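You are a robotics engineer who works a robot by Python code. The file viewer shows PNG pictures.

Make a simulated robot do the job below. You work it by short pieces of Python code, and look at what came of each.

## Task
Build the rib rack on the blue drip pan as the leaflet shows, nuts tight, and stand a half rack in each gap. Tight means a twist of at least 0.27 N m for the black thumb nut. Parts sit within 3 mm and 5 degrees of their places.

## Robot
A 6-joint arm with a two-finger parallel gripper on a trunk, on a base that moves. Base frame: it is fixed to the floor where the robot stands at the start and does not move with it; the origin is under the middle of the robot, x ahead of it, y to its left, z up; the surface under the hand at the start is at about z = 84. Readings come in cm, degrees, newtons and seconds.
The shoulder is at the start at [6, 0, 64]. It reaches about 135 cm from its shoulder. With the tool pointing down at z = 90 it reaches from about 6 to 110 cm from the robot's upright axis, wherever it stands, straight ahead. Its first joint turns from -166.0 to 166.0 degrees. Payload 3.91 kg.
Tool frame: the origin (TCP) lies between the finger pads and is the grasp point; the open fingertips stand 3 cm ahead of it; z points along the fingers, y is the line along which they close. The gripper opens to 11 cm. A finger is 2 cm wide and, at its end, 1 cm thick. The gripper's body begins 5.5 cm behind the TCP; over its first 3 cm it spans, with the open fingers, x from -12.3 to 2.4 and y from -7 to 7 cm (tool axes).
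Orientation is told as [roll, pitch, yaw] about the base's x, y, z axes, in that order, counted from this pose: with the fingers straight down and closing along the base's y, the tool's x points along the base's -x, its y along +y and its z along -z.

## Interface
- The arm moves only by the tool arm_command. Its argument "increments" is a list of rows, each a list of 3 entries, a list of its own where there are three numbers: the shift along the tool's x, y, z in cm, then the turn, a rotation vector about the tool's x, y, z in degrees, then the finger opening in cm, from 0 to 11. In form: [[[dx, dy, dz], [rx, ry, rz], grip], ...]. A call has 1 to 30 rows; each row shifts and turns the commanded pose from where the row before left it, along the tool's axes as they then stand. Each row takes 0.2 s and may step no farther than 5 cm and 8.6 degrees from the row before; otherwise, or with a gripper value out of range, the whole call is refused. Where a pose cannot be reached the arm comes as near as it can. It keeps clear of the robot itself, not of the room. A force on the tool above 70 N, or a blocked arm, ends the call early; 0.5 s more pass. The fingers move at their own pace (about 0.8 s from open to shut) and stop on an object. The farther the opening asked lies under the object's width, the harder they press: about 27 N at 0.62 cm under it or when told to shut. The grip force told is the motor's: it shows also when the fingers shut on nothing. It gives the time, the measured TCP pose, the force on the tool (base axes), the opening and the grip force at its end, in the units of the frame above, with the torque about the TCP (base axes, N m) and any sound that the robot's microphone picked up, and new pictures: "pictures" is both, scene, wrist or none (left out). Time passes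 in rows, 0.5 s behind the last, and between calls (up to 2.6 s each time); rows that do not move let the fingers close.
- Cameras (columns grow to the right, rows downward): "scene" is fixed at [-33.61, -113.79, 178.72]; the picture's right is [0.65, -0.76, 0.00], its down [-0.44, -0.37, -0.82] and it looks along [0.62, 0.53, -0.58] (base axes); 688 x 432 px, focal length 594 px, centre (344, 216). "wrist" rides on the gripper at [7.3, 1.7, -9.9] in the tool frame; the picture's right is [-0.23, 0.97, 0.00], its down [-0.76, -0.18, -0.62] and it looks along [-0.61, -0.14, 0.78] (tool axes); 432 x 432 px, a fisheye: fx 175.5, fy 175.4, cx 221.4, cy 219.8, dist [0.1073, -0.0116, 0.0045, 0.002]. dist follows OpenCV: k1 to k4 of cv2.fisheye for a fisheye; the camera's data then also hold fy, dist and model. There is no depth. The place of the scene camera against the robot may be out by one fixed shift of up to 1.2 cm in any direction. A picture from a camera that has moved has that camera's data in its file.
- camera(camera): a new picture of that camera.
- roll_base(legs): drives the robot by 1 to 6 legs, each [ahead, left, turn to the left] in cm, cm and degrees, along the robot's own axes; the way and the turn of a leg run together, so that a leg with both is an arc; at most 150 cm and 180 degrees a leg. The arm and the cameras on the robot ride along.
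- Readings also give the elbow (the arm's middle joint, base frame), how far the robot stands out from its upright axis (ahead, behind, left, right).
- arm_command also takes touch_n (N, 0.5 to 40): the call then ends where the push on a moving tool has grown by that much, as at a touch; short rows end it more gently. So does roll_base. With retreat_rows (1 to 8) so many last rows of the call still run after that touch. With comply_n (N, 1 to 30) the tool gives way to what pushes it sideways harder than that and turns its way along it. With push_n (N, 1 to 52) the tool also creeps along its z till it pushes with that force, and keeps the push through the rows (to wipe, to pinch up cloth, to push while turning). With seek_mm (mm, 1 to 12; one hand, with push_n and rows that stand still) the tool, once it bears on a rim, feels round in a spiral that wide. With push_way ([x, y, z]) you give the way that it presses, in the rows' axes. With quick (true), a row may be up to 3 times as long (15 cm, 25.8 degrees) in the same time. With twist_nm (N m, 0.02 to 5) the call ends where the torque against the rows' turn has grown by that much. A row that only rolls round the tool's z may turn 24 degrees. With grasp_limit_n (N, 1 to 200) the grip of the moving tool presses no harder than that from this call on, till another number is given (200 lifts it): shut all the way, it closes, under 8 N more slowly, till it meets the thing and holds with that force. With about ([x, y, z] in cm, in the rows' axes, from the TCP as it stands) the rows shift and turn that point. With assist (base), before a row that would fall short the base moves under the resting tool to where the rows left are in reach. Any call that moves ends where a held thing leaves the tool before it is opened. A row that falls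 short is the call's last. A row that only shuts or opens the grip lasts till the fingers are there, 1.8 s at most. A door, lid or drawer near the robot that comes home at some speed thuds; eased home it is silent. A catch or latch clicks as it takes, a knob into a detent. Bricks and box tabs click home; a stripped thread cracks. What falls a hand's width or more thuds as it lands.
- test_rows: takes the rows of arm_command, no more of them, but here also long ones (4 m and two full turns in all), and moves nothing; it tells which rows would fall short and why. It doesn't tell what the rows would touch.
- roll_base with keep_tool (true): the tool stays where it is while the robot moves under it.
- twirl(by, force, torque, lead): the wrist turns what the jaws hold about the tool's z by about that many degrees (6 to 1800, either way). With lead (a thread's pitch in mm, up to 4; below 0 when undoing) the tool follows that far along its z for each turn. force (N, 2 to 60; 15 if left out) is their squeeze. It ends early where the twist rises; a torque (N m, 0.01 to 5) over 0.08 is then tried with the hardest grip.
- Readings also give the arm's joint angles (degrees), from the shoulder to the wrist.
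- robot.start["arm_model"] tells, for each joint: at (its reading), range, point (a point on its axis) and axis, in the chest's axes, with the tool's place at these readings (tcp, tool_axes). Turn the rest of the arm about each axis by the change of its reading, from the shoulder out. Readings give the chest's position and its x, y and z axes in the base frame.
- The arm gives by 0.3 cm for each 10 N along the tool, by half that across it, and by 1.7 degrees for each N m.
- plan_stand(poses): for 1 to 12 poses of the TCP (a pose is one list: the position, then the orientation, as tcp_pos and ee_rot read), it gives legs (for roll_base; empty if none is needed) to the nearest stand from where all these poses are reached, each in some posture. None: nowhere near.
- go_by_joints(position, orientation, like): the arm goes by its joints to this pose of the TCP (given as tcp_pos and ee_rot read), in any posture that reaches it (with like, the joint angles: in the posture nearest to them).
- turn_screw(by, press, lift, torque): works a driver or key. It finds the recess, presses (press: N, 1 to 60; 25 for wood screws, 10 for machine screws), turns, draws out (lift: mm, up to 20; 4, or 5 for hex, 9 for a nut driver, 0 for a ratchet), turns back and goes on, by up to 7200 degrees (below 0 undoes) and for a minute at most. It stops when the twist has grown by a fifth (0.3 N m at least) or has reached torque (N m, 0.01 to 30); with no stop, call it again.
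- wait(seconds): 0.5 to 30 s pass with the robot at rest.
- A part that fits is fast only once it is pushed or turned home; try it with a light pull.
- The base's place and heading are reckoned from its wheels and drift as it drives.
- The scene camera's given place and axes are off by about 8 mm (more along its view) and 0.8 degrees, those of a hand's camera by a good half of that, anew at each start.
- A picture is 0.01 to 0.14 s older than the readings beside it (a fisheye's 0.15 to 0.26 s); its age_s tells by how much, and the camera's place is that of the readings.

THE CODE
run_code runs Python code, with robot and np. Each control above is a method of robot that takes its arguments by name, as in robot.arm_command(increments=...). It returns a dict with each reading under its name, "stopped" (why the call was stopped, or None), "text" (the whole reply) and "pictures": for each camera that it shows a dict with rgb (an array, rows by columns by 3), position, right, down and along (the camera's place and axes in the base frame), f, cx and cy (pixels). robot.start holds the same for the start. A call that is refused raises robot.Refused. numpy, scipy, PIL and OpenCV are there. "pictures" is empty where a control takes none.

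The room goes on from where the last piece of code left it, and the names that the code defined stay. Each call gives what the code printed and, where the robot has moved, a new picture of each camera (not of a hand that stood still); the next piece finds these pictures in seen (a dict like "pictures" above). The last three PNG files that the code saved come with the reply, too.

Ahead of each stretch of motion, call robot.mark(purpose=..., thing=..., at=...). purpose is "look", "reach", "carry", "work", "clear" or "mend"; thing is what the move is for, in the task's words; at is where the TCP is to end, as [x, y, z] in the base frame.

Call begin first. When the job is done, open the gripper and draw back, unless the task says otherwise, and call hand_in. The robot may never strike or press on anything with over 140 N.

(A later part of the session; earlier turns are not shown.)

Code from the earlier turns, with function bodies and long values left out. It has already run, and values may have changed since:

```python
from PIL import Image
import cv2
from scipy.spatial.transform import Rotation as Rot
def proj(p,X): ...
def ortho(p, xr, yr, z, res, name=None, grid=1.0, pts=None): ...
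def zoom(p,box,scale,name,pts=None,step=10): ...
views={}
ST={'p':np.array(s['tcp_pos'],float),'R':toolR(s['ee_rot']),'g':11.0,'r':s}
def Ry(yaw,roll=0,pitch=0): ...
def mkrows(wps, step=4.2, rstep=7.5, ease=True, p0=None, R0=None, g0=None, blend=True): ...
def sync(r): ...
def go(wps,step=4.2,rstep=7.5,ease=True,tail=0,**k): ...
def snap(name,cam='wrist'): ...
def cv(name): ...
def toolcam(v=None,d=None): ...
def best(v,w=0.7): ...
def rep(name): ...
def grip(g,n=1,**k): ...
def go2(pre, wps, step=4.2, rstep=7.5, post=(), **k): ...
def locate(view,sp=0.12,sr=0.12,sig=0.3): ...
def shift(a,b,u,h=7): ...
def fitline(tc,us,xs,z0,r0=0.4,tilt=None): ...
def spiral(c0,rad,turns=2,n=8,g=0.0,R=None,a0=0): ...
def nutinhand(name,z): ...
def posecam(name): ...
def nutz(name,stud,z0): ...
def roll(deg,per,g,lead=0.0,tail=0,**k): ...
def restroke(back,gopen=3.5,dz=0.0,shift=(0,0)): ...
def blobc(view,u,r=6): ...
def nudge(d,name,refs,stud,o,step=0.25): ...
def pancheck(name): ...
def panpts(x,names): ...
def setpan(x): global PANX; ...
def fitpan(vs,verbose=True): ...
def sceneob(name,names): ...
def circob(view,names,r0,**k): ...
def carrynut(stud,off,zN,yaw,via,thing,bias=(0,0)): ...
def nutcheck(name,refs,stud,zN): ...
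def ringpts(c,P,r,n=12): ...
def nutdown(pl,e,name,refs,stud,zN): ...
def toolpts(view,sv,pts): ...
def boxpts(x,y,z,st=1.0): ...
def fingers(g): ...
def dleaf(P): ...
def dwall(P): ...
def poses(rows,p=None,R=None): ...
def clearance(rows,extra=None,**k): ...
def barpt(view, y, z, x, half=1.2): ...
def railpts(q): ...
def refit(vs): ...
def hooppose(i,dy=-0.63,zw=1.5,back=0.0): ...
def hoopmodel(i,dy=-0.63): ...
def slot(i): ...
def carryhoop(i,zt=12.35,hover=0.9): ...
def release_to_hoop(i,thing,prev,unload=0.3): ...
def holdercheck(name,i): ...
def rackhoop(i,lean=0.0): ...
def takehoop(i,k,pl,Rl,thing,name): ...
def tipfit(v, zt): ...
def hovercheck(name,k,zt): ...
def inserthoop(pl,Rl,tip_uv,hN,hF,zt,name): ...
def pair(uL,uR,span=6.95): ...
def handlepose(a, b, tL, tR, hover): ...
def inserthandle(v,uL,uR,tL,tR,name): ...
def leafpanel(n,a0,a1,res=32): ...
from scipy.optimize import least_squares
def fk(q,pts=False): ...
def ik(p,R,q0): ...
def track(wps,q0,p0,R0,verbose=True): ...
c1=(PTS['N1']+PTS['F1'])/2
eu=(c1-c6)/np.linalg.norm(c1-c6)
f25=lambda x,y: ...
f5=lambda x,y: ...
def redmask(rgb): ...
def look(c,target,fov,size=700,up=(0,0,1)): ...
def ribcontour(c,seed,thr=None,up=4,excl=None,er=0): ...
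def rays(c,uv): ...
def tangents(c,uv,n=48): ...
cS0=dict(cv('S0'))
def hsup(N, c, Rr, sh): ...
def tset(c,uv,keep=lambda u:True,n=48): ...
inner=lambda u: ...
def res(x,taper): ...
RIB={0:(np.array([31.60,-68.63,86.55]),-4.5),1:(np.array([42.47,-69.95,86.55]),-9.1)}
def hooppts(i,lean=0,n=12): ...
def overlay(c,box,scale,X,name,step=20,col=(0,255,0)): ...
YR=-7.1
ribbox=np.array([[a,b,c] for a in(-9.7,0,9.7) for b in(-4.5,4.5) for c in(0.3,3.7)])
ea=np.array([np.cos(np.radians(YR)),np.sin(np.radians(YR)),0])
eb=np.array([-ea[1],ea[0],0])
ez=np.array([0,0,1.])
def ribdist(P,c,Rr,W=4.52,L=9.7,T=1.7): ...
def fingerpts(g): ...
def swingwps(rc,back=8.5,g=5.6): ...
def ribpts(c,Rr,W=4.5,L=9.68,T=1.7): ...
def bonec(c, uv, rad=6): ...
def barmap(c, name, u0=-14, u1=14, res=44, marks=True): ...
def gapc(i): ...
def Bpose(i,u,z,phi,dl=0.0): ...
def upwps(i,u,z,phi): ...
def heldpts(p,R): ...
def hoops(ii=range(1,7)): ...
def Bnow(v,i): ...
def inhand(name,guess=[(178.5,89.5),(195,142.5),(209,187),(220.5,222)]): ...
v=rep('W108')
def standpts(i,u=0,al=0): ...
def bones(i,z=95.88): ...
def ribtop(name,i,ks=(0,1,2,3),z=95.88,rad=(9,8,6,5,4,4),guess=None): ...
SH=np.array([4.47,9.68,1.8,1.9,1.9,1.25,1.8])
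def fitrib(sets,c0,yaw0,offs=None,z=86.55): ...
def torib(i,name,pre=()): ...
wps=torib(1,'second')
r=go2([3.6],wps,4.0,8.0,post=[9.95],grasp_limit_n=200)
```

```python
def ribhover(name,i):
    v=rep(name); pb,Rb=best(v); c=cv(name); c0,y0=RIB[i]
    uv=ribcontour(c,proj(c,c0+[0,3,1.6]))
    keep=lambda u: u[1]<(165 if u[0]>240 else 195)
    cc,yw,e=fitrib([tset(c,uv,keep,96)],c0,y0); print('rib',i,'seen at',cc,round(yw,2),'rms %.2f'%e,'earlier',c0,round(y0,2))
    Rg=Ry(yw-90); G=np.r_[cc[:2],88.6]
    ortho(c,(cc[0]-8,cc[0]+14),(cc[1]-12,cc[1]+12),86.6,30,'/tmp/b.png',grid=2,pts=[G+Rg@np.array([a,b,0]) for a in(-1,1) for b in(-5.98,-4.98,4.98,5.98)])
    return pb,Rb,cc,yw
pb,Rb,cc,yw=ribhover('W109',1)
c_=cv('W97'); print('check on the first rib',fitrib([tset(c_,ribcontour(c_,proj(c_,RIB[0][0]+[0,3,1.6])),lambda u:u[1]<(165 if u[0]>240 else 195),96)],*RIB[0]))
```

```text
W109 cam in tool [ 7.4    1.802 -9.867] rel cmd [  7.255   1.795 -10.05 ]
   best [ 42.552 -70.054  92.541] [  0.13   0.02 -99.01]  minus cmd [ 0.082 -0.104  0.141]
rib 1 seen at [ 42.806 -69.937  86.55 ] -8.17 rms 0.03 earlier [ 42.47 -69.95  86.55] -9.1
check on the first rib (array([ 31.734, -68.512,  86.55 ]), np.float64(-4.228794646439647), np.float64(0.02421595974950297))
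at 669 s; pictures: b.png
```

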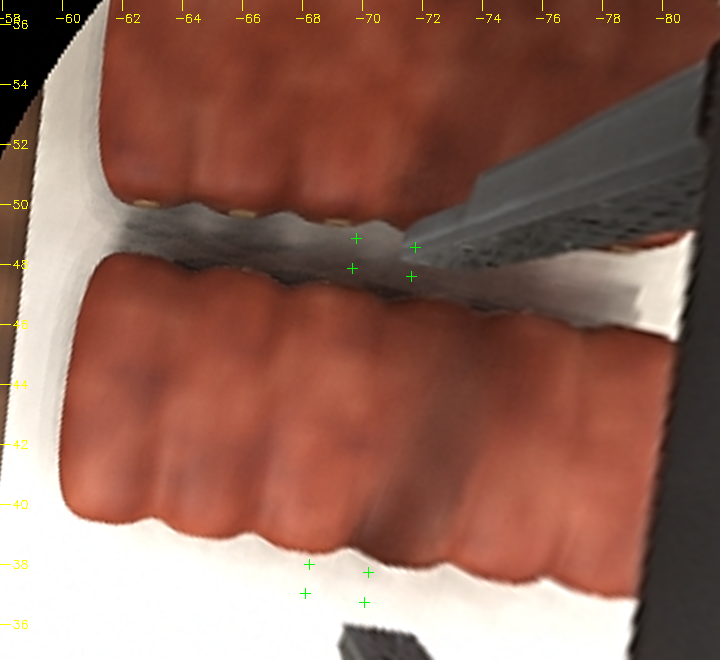

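```python
def fuse(pb,Rb,K=0.6):
    ST['p']=ST['p']+K*(pb-ST['p']); ST['R']=Rot.from_matrix(np.array([ST['R'],Rb])).mean().as_matrix()
def pickrib(cc,yw):
    G=np.r_[cc[:2],88.85]; RG=Ry(yw-90)
    r=go([(G+[0,0,2.6],RG,9.9),(G,RG,9.9)],step=0.5,ease=False,touch_n=4,tail=1)
    if r['stopped']: return None
    r=grip(0.0,2); return G
def carrywps(G,lay):
    return [(G+[-0.2,0,3.0],None,0.0),(G+[-0.5,2.5,9.5],Ry(-93),0.0),(np.array([G[0]+0.45*(41.8-G[0]),-53,103.]),Ry(-66),0.0),(np.array([41.9,-23,103.5]),Ry(-14),0.0),(lay+[0,-0.5,2.4],Ry(YR),0.0),(lay+[0,-0.2,1.0],Ry(YR),0.0)]
fuse(pb,Rb); G=pickrib(cc+[-0.05,0,0],-8.4)
LAY=np.r_[(c1-1.15*eu)[:2],99.45]
if G is not None:
    v=rep('W110'); ST['r0']=ST['r']
    wps=carrywps(G,LAY); rows,_,_,_=mkrows(wps,3.8,7.0); clearance(rows,extra=ribbox)
    if 8.7<ST['r']['finger_gap']<9.2:
        robot.mark(purpose='carry',thing='second half rack',at=LAY.tolist())
        r=go(wps,3.8,7.0,tail=2)
```

```text
t 671.1 tcp [42.72, -70.11, 88.68] rot [0.0, 0.1, -98.5] F [0.3, 0.1, 0.1] T [-0.01, 0.0, 0.0] gap 9.89 gf 0.0 stop None
   > joints allow a turn about the tool's z of: [130.0, -200.0]
   err [-0.036 -0.173 -0.17 ] [ 0.099 -0.015 -0.1  ] joints [62.4, 19.8, 0.0, 84.0, 0.1, 76.1, 36.0]
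t 672.5 tcp [42.74, -70.1, 88.68] rot [0.0, 0.1, -98.5] F [0.3, -0.9, 0.0] T [-0.22, -0.03, -0.04] gap 8.97 gf 26.7 stop None
   > mean force: [-0.29, -0.22, -0.27]
   > joints allow a turn about the tool's z of: [130.0, -200.0]
W110 cam in tool [  7.387   1.679 -10.097] rel cmd [ 7.203  1.7   -9.94 ]
   best [ 42.733 -70.046  88.8  ] [  0.002   0.145 -98.509]  minus cmd [-0.023 -0.109 -0.05 ]
rows 19 min leaflet 22.0 (row 18) wall 33.7 lowest 87.0
t 677.3 tcp [43.54, -13.17, 100.58] rot [-0.3, 0.0, -7.3] F [0.1, 0.1, -4.8] T [0.0, 0.0, 0.01] gap 8.97 gf 27.3 stop None
   > mean force: [0.48, -0.1, -5.67]
   > joints allow a turn about the tool's z of: [180.0, -160.0]
   err [ 0.016 -0.155  0.13 ] [-0.298  0.038 -0.2  ] joints [19.1, -19.5, 0.0, 114.4, -0.3, 84.9, -11.8]
at 677 s; pictures: scene, wrist
```

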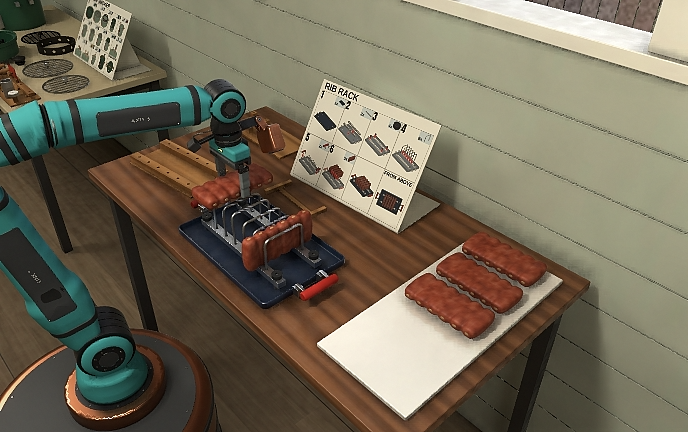

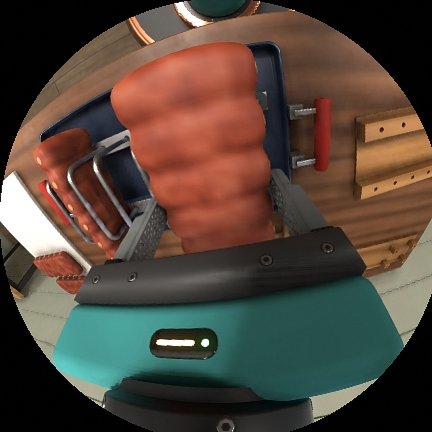

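```python
v=rep('W111'); s=snap('S111','scene'); pb,Rb=best(v); print('from hoop 1',(pb-c1)@eu,(pb-c1)@ea)
Image.fromarray(np.hstack([cv2.resize(views[n]['rgb'][:300,60:360],(700,700),interpolation=cv2.INTER_CUBIC) for n in ['W100','W111']])).save('/tmp/a.png')
zoom(s,(170,140,340,300),6,'/tmp/b.png',step=20)
```

```text
W111 cam in tool [ 7.393  1.864 -9.96 ] rel cmd [  7.352   1.79  -10.08 ]
   best [ 43.504 -13.046 100.607] [-0.288  0.004 -7.275]  minus cmd [-0.02  -0.03   0.157]
from hoop 1 -1.3809530114913307 -0.009456839679845988
at 677 s; pictures: a.png, b.png
```

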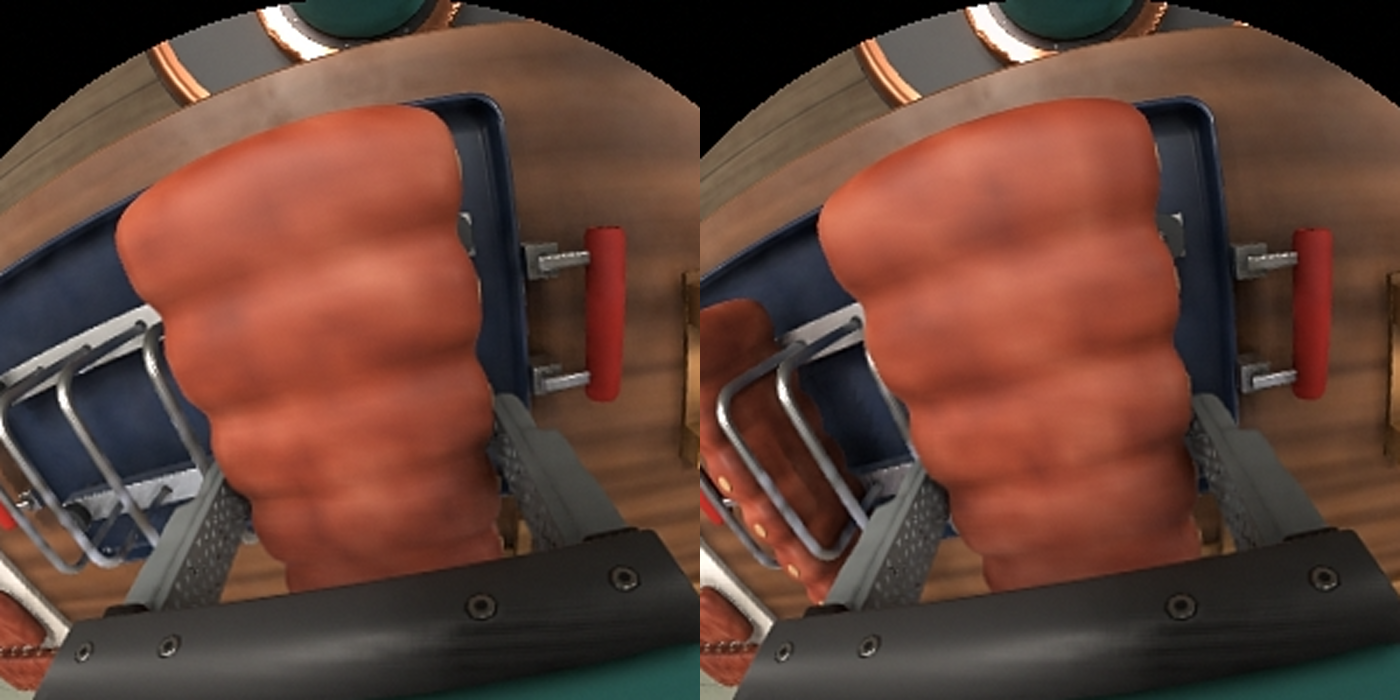

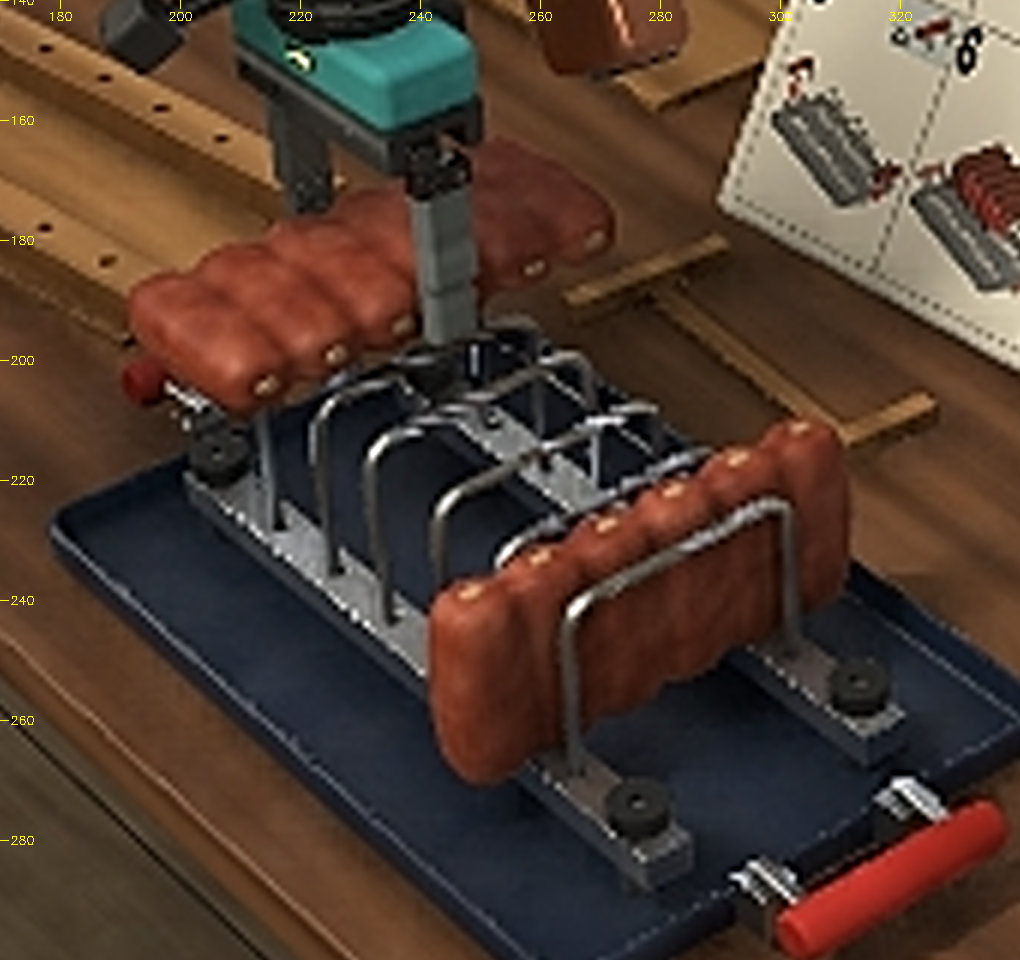

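```python
def layrib(lay,name,off=0.0,zc=97.2):
    r=go([(lay+ea*off+[0,0,0.5],Ry(YR),0.0),(lay+ea*off+[0,0,-0.9],Ry(YR),0.0)],step=0.2,ease=False,touch_n=3.5,tail=2)
    v=rep(name); pb,Rb=best(v); fuse(pb,Rb,0.5)
    rc=np.r_[(ST['p']-ea*off)[:2],zc]; print('laid: from hoop 1 %.2f along %.2f tcp z %.2f'%((rc-c1)@eu,(rc-c1)@ea,ST['p'][2]))
    return rc,(r['stopped'] is not None and abs(ST['p'][2]-lay[2])<0.35)
fuse(pb,Rb); rc,ok=layrib(LAY,'W112',0.15)
if ok:
    robot.mark(purpose='reach',thing='second half rack',at=(rc+eb*5.9).tolist())
    r=go2([10.4,10.4],swingwps(rc),2.2,7.0,post=[5.6,5.6])
```

```text
t 679.6 tcp [43.78, -12.85, 99.32] rot [0.0, 0.1, -7.0] F [0.9, 0.6, -2.6] T [0.05, 0.04, 0.03] gap 8.97 gf 27.1 stop stopped in row 9: the force on the tool changed by as much as was asked; the commanded pose now lies on the row's line, as far along as the tool got
   > joints allow a turn about the tool's z of: [180.0, -160.0]
   > stopped in row 9: the force on the tool changed by as much as was asked; the commanded pose now lies on the row's line, as far along as the tool got
W112 cam in tool [ 7.342  1.64  -9.987] rel cmd [ 7.342  1.64  -9.987]
   best [ 43.76  -12.895  99.368] [-0.013  0.087 -7.038]  minus cmd [-0.02  -0.045  0.048]
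laid: from hoop 1 -1.17 along 0.08 tcp z 99.34
t 684.0 tcp [44.73, -4.2, 97.15] rot [-89.8, -0.2, -7.0] F [0.3, 0.2, 0.7] T [0.01, -0.01, 0.01] gap 5.55 gf 0.1 stop None
   > mean force: [-0.39, 0.18, -0.35]
   > joints allow a turn about the tool's z of: [100.0, -170.0]
at 684 s; pictures: scene, wrist
```

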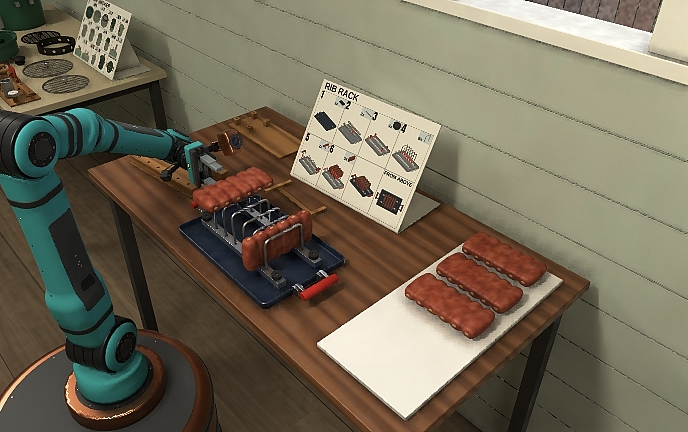

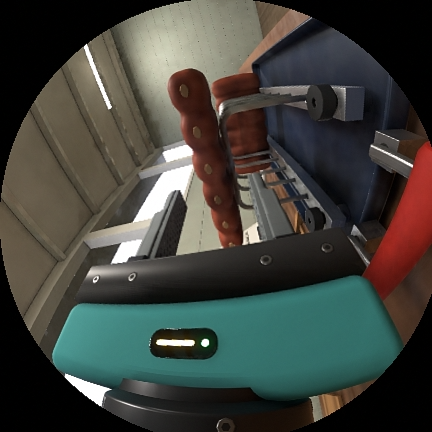

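```python
def flatedge(name,rc,dz=0.1):
    v=rep(name); pb,Rb=best(v); c=toolcam(v); c['rgb']=v['rgb']
    ls=(np.arange(5)-2.5)*3.17; P0=((rc+eb*4.35+ez*dz+np.outer(ls,ea))-pb)@Rb
    U=np.array([bonec(c,u,rad) for u,rad in zip(proj(c,P0),(8,8,7,6,5))])
    def f(x): return (proj(c,np.c_[x[0]-ls,x[1]-ls*x[3],x[2]-ls*x[4]])-U).ravel()
    s=least_squares(f,[0,0,4,0,0]); x=s.x
    print('edge centre in tool',np.round(x[:3],2),'slopes',np.round(np.degrees(x[3:]),2),'rms %.2f'%np.sqrt(np.mean(s.fun**2)))
    E=pb+Rb@x[:3]; print('edge from expected: along %.2f out %.2f z %.2f'%((E-rc)@ea,(E-rc)@eb,E[2]))
    zoom(v,(120,40,320,270),4,'/tmp/a.png',pts=U,step=50); return pb,Rb,E
pb,Rb,E=flatedge('W113',rc)
```

```text
W113 cam in tool [ 7.302  1.659 -9.859] rel cmd [  7.283   1.7   -10.076]
   best [44.736 -4.243 97.188] [-89.857  -0.228  -7.004]  minus cmd [ 0.064  0.176 -0.012]
edge centre in tool [ 0.06 -0.24  4.26] slopes [-0.48 -0.15] rms 0.07
edge from expected: along -0.01 out 4.42 z 97.42
at 684 s; pictures: a.png
```

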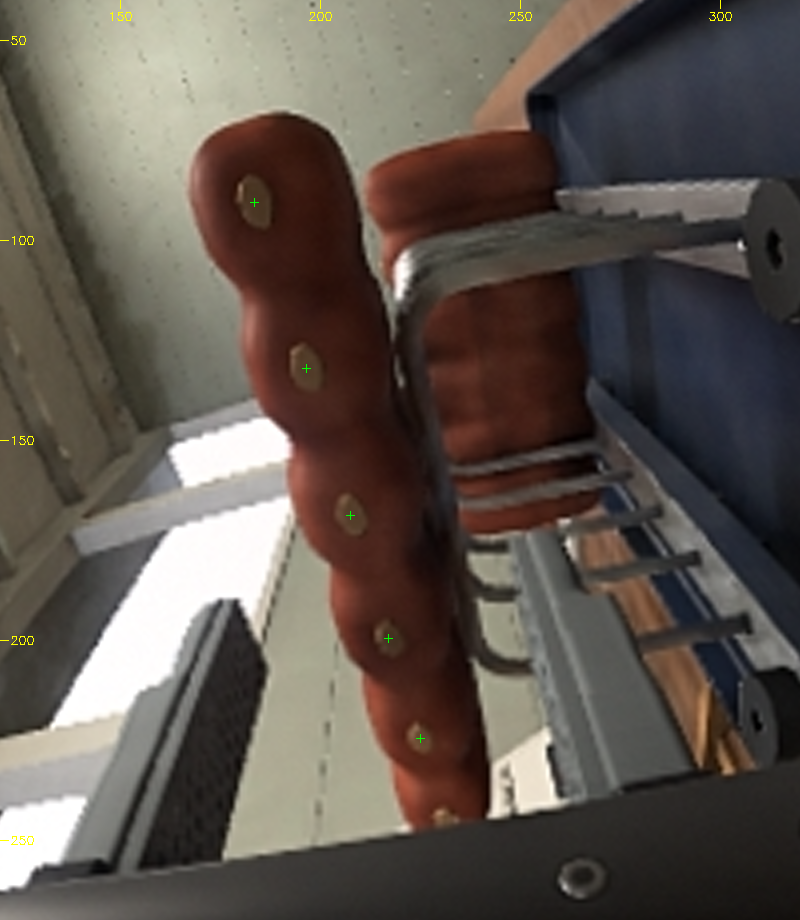

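```python
DB=10.42
def regrip(E,name):
    GT=E+eb*1.45+[0,0,-0.05]
    r=go([(GT,Ry(YR,-90),5.0)],step=0.5,ease=False,touch_n=3,tail=1)
    if r['stopped']: return False
    r=grip(0.0,2); v=rep(name); fuse(*best(v)); return 3.0<r['finger_gap']<3.4
def upwps(i,u,z,phi):
    p0=ST['p']; pe,Re=Bpose(i,u,z,phi); w=[(p0+[0,0,1.9],Ry(YR,-90),0.0)]
    for f,ph in [(0.18,-70),(0.45,-45),(0.75,-20)]:
        if ph>=phi-3: break
        a=np.radians(90+ph); q=p0+(pe-p0)*f; q[2]=97.6+DB*np.sin(a)+1.63*np.cos(a); w.append((q,Ry(YR,ph),0.0))
    if phi>5:
        q=p0+(pe-p0)*0.88; q[2]=97.6+DB+0.2; w.append((q,Ry(YR,2),0.0))
    return w+[(pe,Re,0.0)]
fuse(pb,Rb,0.5)
if regrip(E,'W114'):
    ribT=np.array([[a,b,c] for a in(-9.7,0,9.7) for b in(-1.63,1.63) for c in(1.4,DB)])
    wps=upwps(4,-0.07,96.8,0); rows,_,_,_=mkrows(wps,2.0,6.0)
    print([float(round((p_+ribT@R_.T)[:,2].min(),1)) for p_,R_,g_ in poses(rows)])
    robot.mark(purpose='carry',thing='second half rack',at=Bpose(4,0,88.3,0)[0].tolist())
    r=go(wps,2.0,6.0,tail=2)
```

```text
t 685.7 tcp [44.33, -6.91, 97.3] rot [-89.9, -0.1, -7.0] F [-0.5, -0.1, 0.5] T [0.03, 0.01, 0.02] gap 4.95 gf 0.0 stop None
   > joints allow a turn about the tool's z of: [100.0, -180.0]
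   err [-0.003  0.113 -0.07 ] [ 0.087 -0.112  0.1  ] joints [-18.2, -10.1, 0.0, 132.7, -75.7, 111.0, 35.6]
t 686.5 tcp [44.3, -6.95, 97.29] rot [-89.9, -0.1, -7.0] F [1.5, -0.1, 0.7] T [-0.01, 0.0, 0.06] gap 3.21 gf 26.6 stop None
   > mean force: [0.28, 0.07, 0.01]
   > joints allow a turn about the tool's z of: [100.0, -180.0]
W114 cam in tool [ 7.415  1.604 -9.817] rel cmd [ 7.471  1.68  -9.876]
   best [44.226 -7.013 97.36 ] [-89.913  -0.114  -6.992]  minus cmd [-0.107  0.011 -0.01 ]
[96.7, 97.6, 97.6, 97.6, 97.6, 97.5, 97.4, 97.5, 97.6, 97.4, 97.4, 97.4, 97.6, 97.3, 97.0, 96.8, 96.8]
t 691.3 tcp [41.48, -26.85, 107.35] rot [0.0, 0.0, -7.1] F [-0.1, -0.2, -4.5] T [0.02, 0.01, 0.0] gap 3.21 gf 27.3 stop None
   > mean force: [-0.05, -0.02, -4.96]
   > joints allow a turn about the tool's z of: [200.0, -140.0]
   err [-0.108 -0.26   0.13 ] [0. 0. 0.] joints [37.1, -14.6, 0.0, 103.8, 0.0, 90.7, -30.0]
at 691 s; pictures: scene, wrist
```

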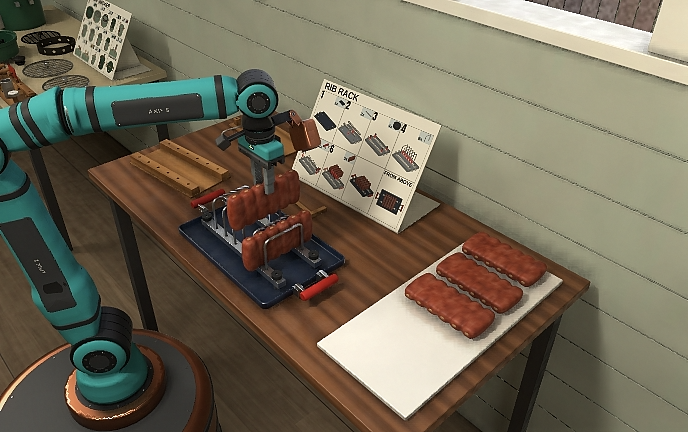

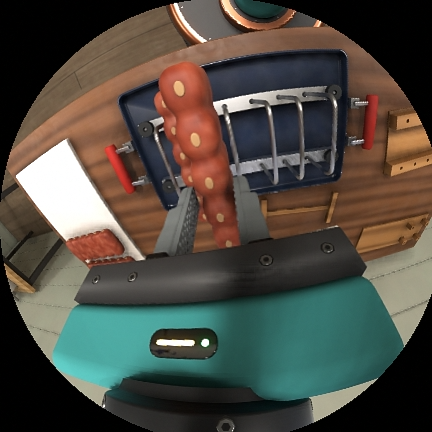

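```python
v=rep('W115'); s=snap('S115','scene'); pb,Rb=best(v); Bnow(v,4); x=inhand('W115',[(180.5,89),(196,140.5),(209.3,184),(220.5,219)])
barmap(cv('W115'),'/tmp/a.png',-12,6,56)
Image.fromarray(np.vstack([barmap(cv('W112'),None,-12,6,56),barmap(cv('S111'),None,-12,6,56)])).save('/tmp/b.png')
```

```text
W115 cam in tool [ 7.344  1.927 -9.78 ] rel cmd [ 7.419  1.656 -9.91 ]
   best [ 41.484 -26.692 107.253] [ 0.018 -0.02  -7.138]  minus cmd [-0.103 -0.101  0.033]
B u -0.18 along -0.09 z 96.83 [ 0.018 -0.02  -7.138]
top edge centre in tool [0.06 0.02 1.48] pitch -0.26 yaw -0.50 rms 0.04
   with no pitch [0.06 0.03 1.48] rms 0.06
at 691 s; pictures: a.png, b.png
```

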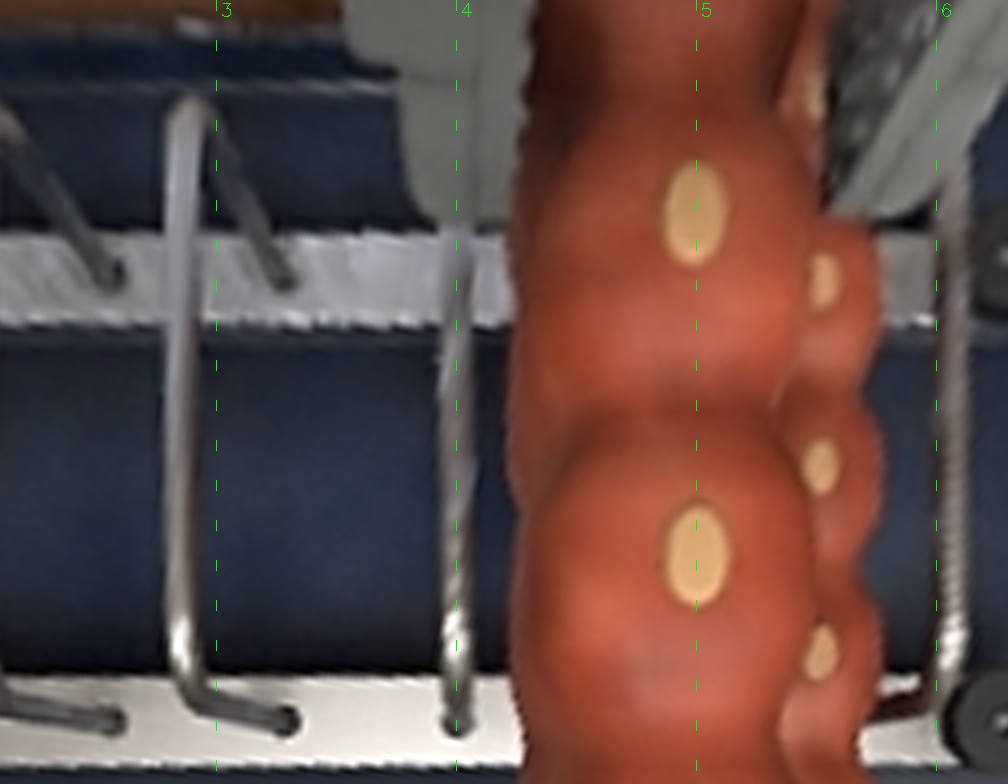

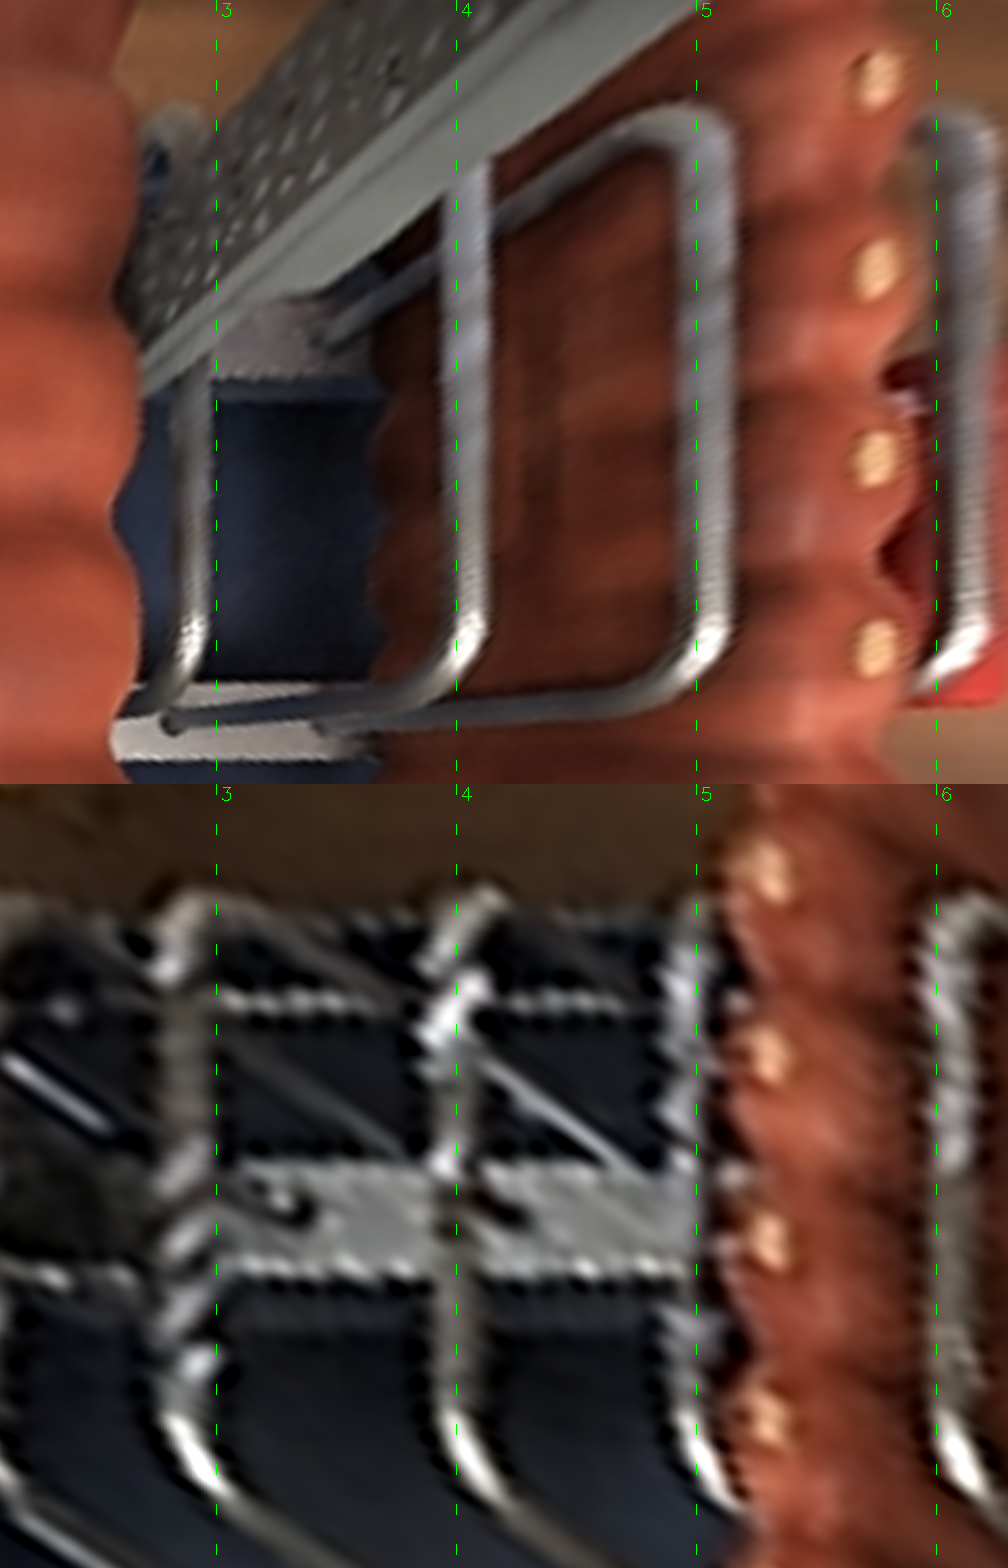

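```python
fuse(pb,Rb,0.65); dl=x[0]
wps=[(*Bpose(4,0.02,96.0,0,dl),0.0),(*Bpose(4,0.02,94.5,0,dl),0.0),(*Bpose(4,0,88.35,0,dl),0.0)]
r=go(wps,0.45,2.5,ease=False,touch_n=4.5,tail=2)
```

```text
t 695.7 tcp [41.59, -26.37, 98.79] rot [0.0, 0.0, -7.1] F [1.3, -0.8, -2.7] T [-0.02, 0.01, 0.02] gap 3.21 gf 26.8 stop None
   > mean force: [0.05, 0.22, -4.7]
   > joints allow a turn about the tool's z of: [200.0, -140.0]
   err [-0.068  0.159  0.02 ] [0. 0. 0.] joints [36.7, -14.8, 0.0, 112.9, 0.0, 81.9, -29.6]
at 696 s; pictures: scene, wrist
```

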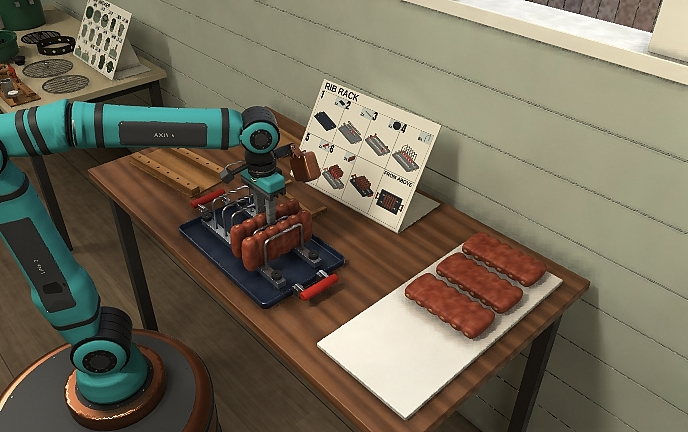

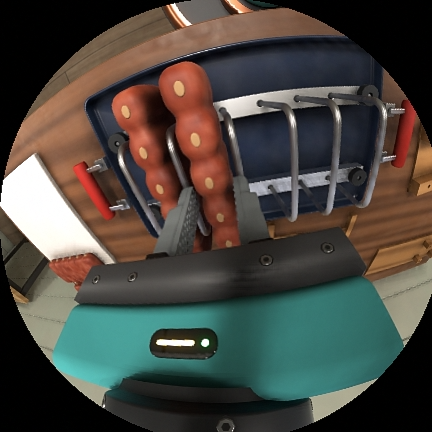

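```python
v=rep('W116'); pb,Rb=best(v); Bnow(v,4); x=inhand('W116',[(180.5,89),(196,140.5),(209.3,184),(220.5,219)])
overlay(cv('W116'),(80,20,380,290),4,np.vstack([bones(5),hooppts(4),hooppts(5)]),'/tmp/a.png',step=50)
```

```text
W116 cam in tool [ 7.321  1.658 -9.85 ] rel cmd [ 7.408  1.807 -9.87 ]
   best [ 41.589 -26.397  98.743] [ 0.011 -0.025 -7.087]  minus cmd [-0.069  0.132 -0.027]
B u 0.12 along -0.02 z 88.32 [ 0.011 -0.025 -7.087]
top edge centre in tool [0.06 0.02 1.48] pitch -0.37 yaw -0.47 rms 0.05
   with no pitch [0.06 0.03 1.48] rms 0.07
at 696 s; pictures: a.png
```

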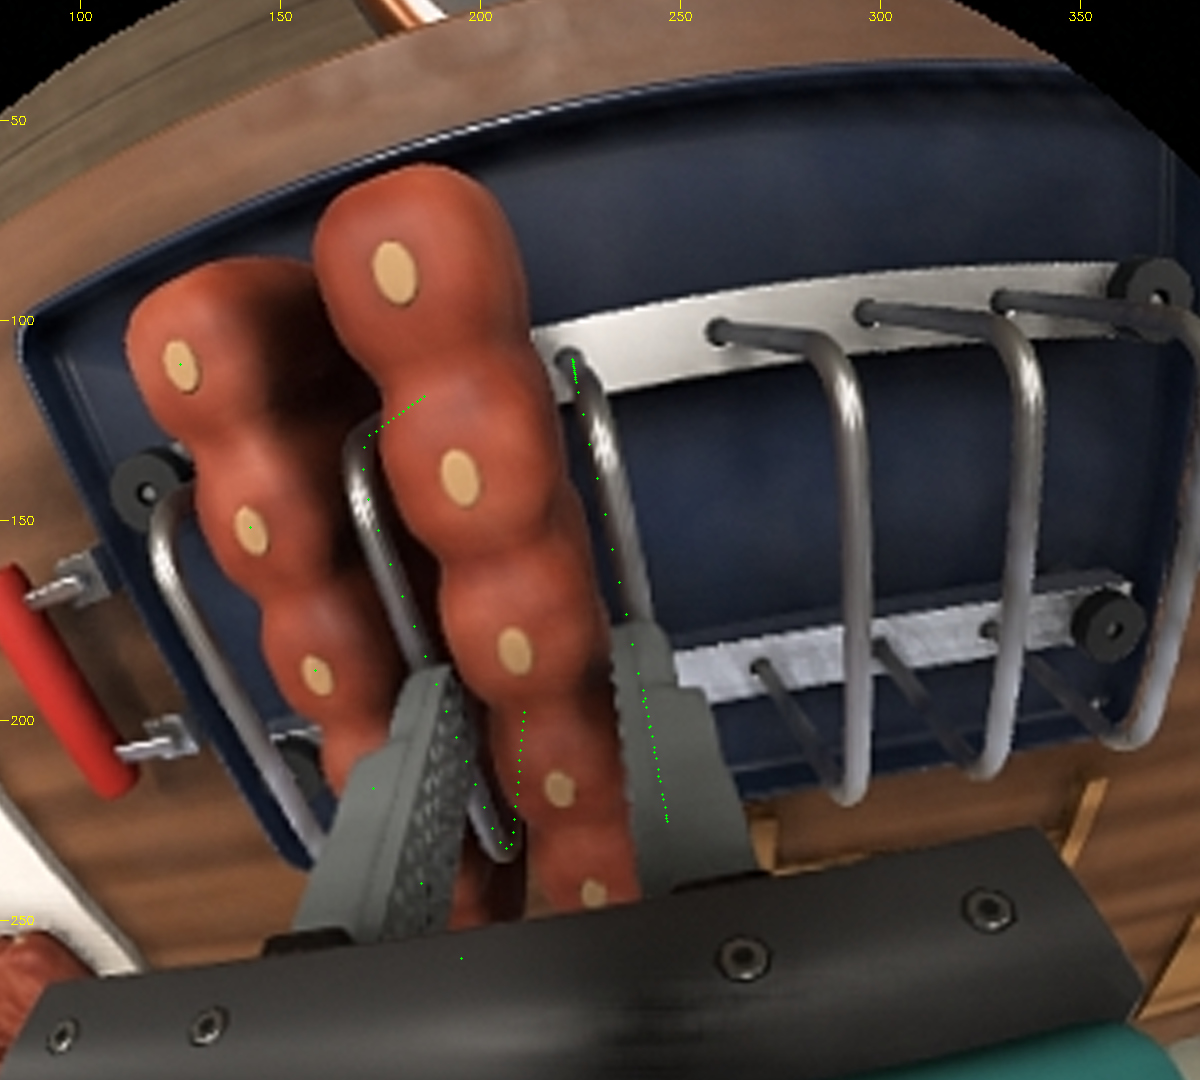

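```python
robot.mark(purpose='clear',thing='second half rack',at=(ST['p']+[0,0,2.6]).tolist())
r=grip(3.6,2)
```

```text
t 696.5 tcp [41.58, -26.36, 98.78] rot [-0.1, 0.1, -7.1] F [-0.6, -0.1, 2.9] T [-0.03, 0.06, -0.01] gap 3.58 gf 0.0 stop None
   > mean force: [-0.24, 0.13, 0.28]
   > joints allow a turn about the tool's z of: [200.0, -140.0]
at 697 s; pictures: scene, wrist
```

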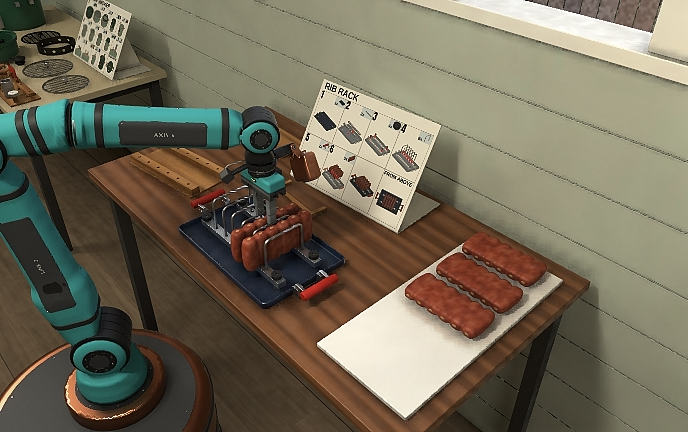

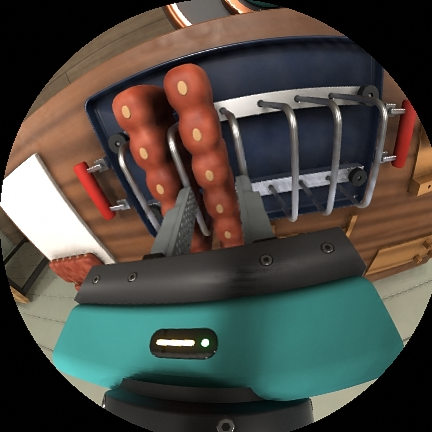

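```python
v=rep('W117'); s=snap('S117','scene'); pb,Rb=best(v)
ribtop('W117',4); ribtop('W117',5,(0,1,2),rad=(7,6,5,4))
overlay(cv('W117'),(80,20,380,290),4,np.vstack([bones(4),bones(5)]),'/tmp/a.png',step=50)
overlay(cv('S117'),(210,190,340,300),9,np.vstack([bones(4),bones(5),standpts(4)[:60]]),'/tmp/b.png',step=20)
```

```text
W117 cam in tool [ 7.32   1.653 -9.85 ] rel cmd [ 7.4    1.828 -9.87 ]
   best [ 41.579 -26.39   98.733] [-0.079  0.078 -7.099]  minus cmd [-0.079  0.138 -0.037]
gap 4 top edge: along -0.18 u 0.11 z 96.08 yaw 0.46 rms 0.04
gap 5 top edge: along 0.04 u 0.13 z 96.08 yaw -0.02 rms 0.06
at 697 s; pictures: a.png, b.png
```

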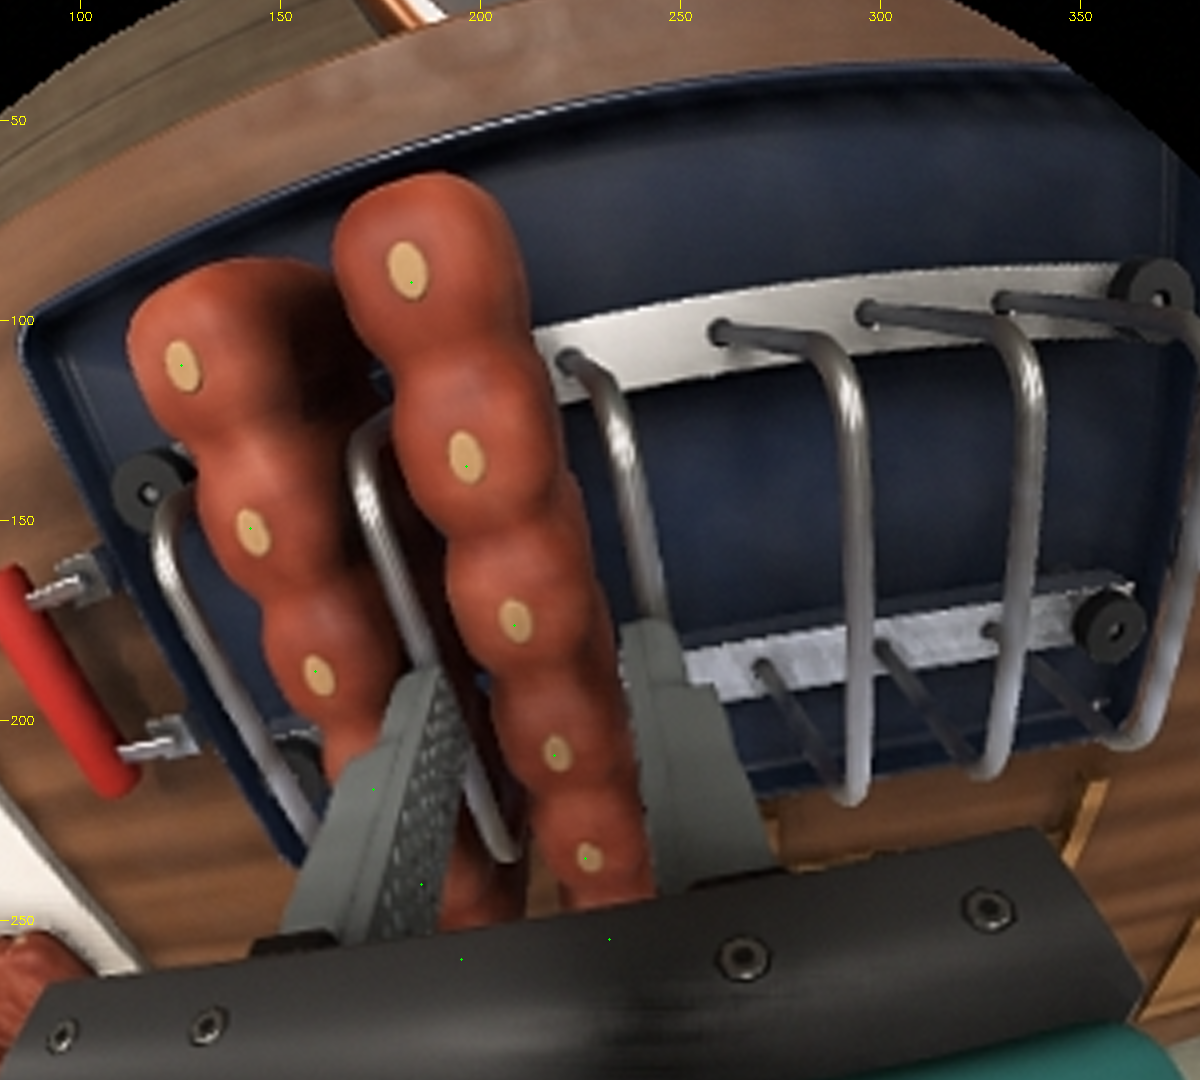

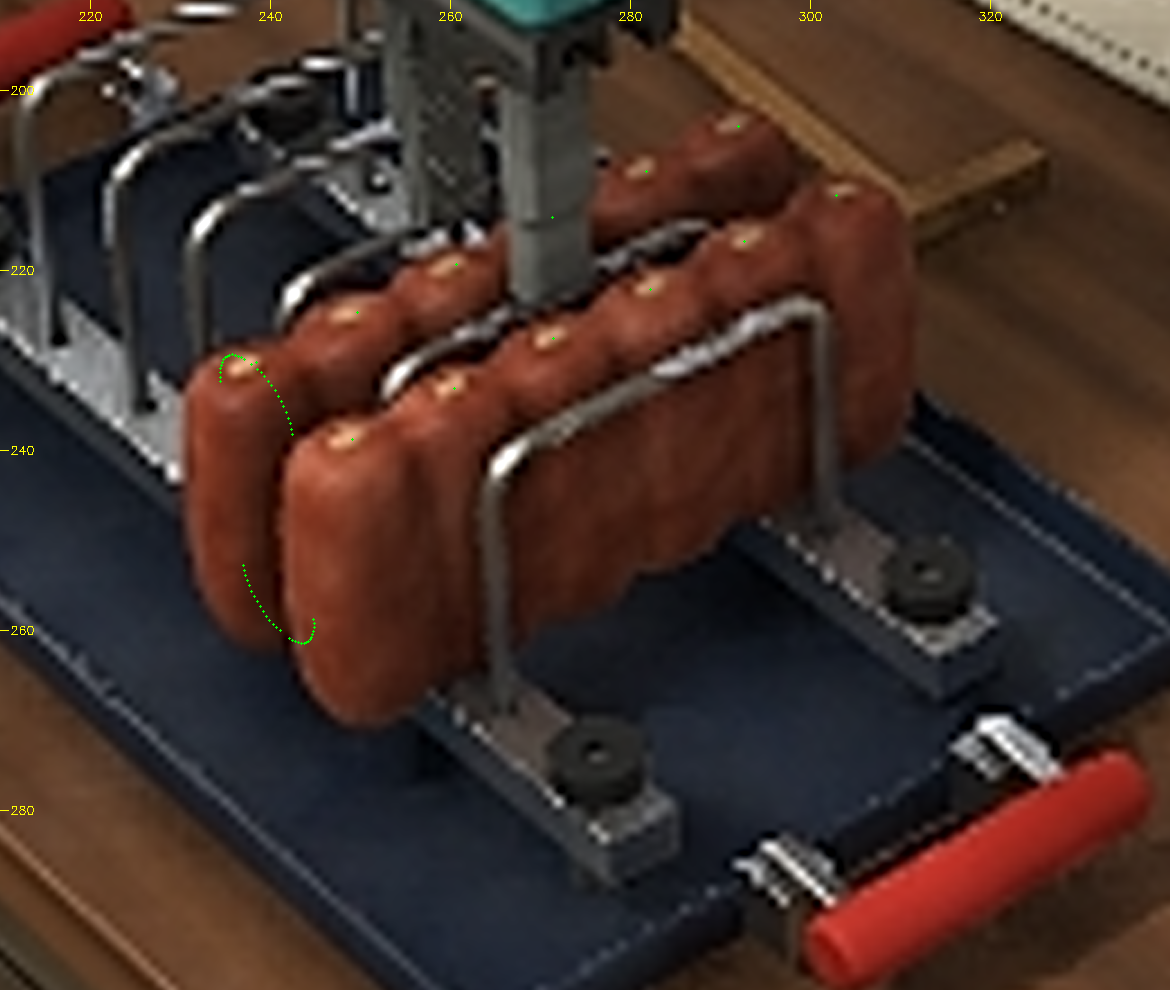

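```python
def torib(i):
    c,yw=RIB[i]; Hh=np.r_[c[:2],92.4]; RG=Ry(yw-90); p0=ST['p']
    m1=np.array([p0[0]+0.15*(c[0]-p0[0]),p0[1]-0.25*(p0[1]+54),102.2]); mid=np.array([p0[0]+0.5*(c[0]-p0[0]),-57.0,101.0])
    wps=[(p0+[0,0,2.2],Ry(YR),ST['g']),(m1,Ry(-22),9.95),(mid,Ry(-78),9.95),(Hh+[-1.0,0.8,3.0],RG,9.95),(Hh,RG,9.95)]
    rows,_,_,_=mkrows(wps,4.0,8.0); clearance(rows); return wps
fuse(pb,Rb,0.6); wps=torib(2)
robot.mark(purpose='reach',thing='third half rack',at=np.r_[RIB[2][0][:2],88.85].tolist())
r=go(wps,4.0,8.0,tail=1)
```

```text
rows 16 min leaflet 22.1 (row 3) wall 26.3 lowest 89.4
t 700.4 tcp [53.38, -71.21, 92.57] rot [0.3, 0.0, -96.5] F [0.0, -0.8, 1.1] T [-0.03, 0.01, 0.02] gap 9.95 gf 0.1 stop None
   > joints allow a turn about the tool's z of: [130.0, -210.0]
   err [-0.048 -0.004  0.17 ] [-0.034 -0.298 -0.021] joints [56.5, 26.0, 0.0, 70.7, 0.2, 83.0, 39.9]
at 700 s; pictures: scene, wrist
```

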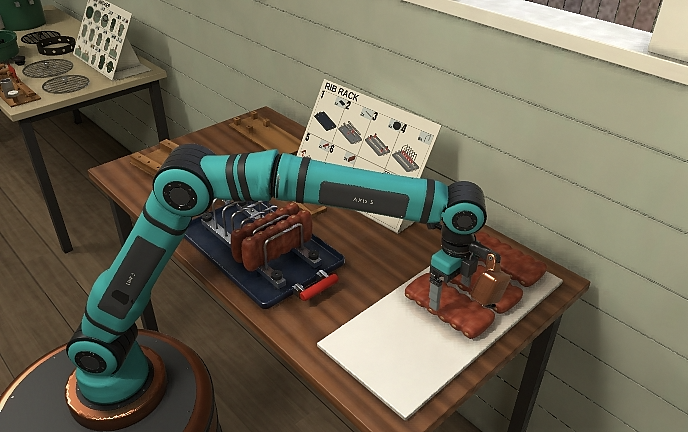

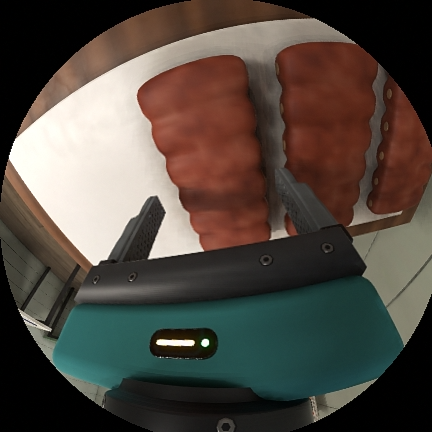

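```python
pb,Rb,cc,yw=ribhover('W118',2)
```

```text
W118 cam in tool [ 7.391  1.846 -9.77 ] rel cmd [ 7.38  1.75 -9.95]
   best [ 53.489 -71.169  92.463] [  0.289   0.032 -96.474]  minus cmd [0.061 0.036 0.063]
rib 2 seen at [ 53.819 -70.966  86.55 ] -5.28 rms 0.05 earlier [ 53.428 -71.206  86.55 ] -6.48
at 700 s; pictures: b.png
```

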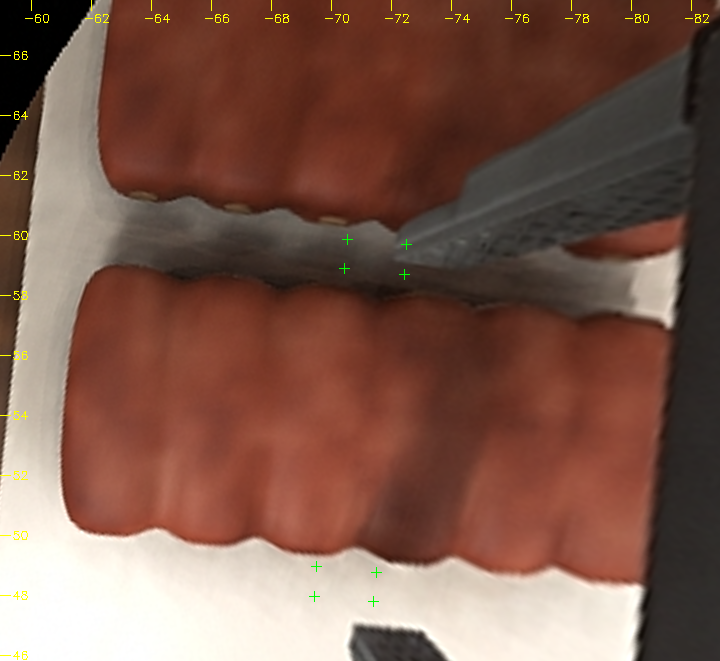

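```python
def pickcarry(pb,Rb,cc,yw,nm,thing,lay):
    fuse(pb,Rb,0.5); G=pickrib(cc,yw)
    if G is None: return None
    v=rep(nm); wps=carrywps(G,lay); rows,_,_,_=mkrows(wps,3.8,7.0); clearance(rows,extra=ribbox)
    if 8.7<ST['r']['finger_gap']<9.2:
        robot.mark(purpose='carry',thing=thing,at=lay.tolist())
        return go(wps,3.8,7.0,tail=2)
def carrywps(G,lay):
    return [(G+[-0.2,0,3.0],None,0.0),(G+[-0.5+0.12*(41.8-G[0]),2.5,9.5],Ry(-93),0.0),(np.array([G[0]+0.65*(41.8-G[0]),-53,103.3]),Ry(-66),0.0),(np.array([42.3,-23,103.6]),Ry(-14),0.0),(lay+[0,-0.5,2.4],Ry(YR),0.0),(lay+[0,-0.1,1.0],Ry(YR),0.0)]
LAY=np.r_[(c1-1.15*eu)[:2],99.4]
r=pickcarry(pb,Rb,cc+[-0.05,-0.02,0],-5.5,'W119','third half rack',LAY)
```

```text
t 702.6 tcp [53.66, -71.06, 88.94] rot [0.1, 0.1, -95.6] F [-0.3, -0.4, 0.0] T [-0.06, 0.0, 0.02] gap 9.95 gf 0.1 stop None
   > joints allow a turn about the tool's z of: [130.0, -210.0]
   err [-0.109 -0.074  0.09 ] [ 0.09  -0.109 -0.1  ] joints [56.2, 26.2, 0.0, 74.1, 0.2, 79.4, 39.3]
t 703.9 tcp [53.67, -71.06, 88.89] rot [0.0, 0.1, -95.6] F [-0.5, -0.7, -0.9] T [-0.18, -0.03, -0.04] gap 8.98 gf 27.4 stop None
   > mean force: [-0.12, -0.05, 0.47]
   > joints allow a turn about the tool's z of: [130.0, -210.0]
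W119 cam in tool [ 7.44   1.714 -9.837] rel cmd [ 7.337  1.636 -9.89 ]
   best [ 53.692 -70.981  88.834] [  0.051   0.072 -95.619]  minus cmd [-0.077  0.005 -0.016]
rows 20 min leaflet 20.6 (row 0) wall 26.1 lowest 87.0
t 708.9 tcp [43.52, -12.68, 100.12] rot [-0.2, 0.4, -7.3] F [0.0, 0.0, -5.0] T [0.02, -0.07, 0.01] gap 8.98 gf 27.5 stop None
   > mean force: [0.24, 0.44, -5.67]
   > joints allow a turn about the tool's z of: [180.0, -160.0]
   err [-0.004  0.235 -0.28 ] [-0.148  0.422 -0.199] joints [18.7, -19.5, 0.0, 115.0, -0.2, 84.7, -11.3]
at 709 s; pictures: scene, wrist
```

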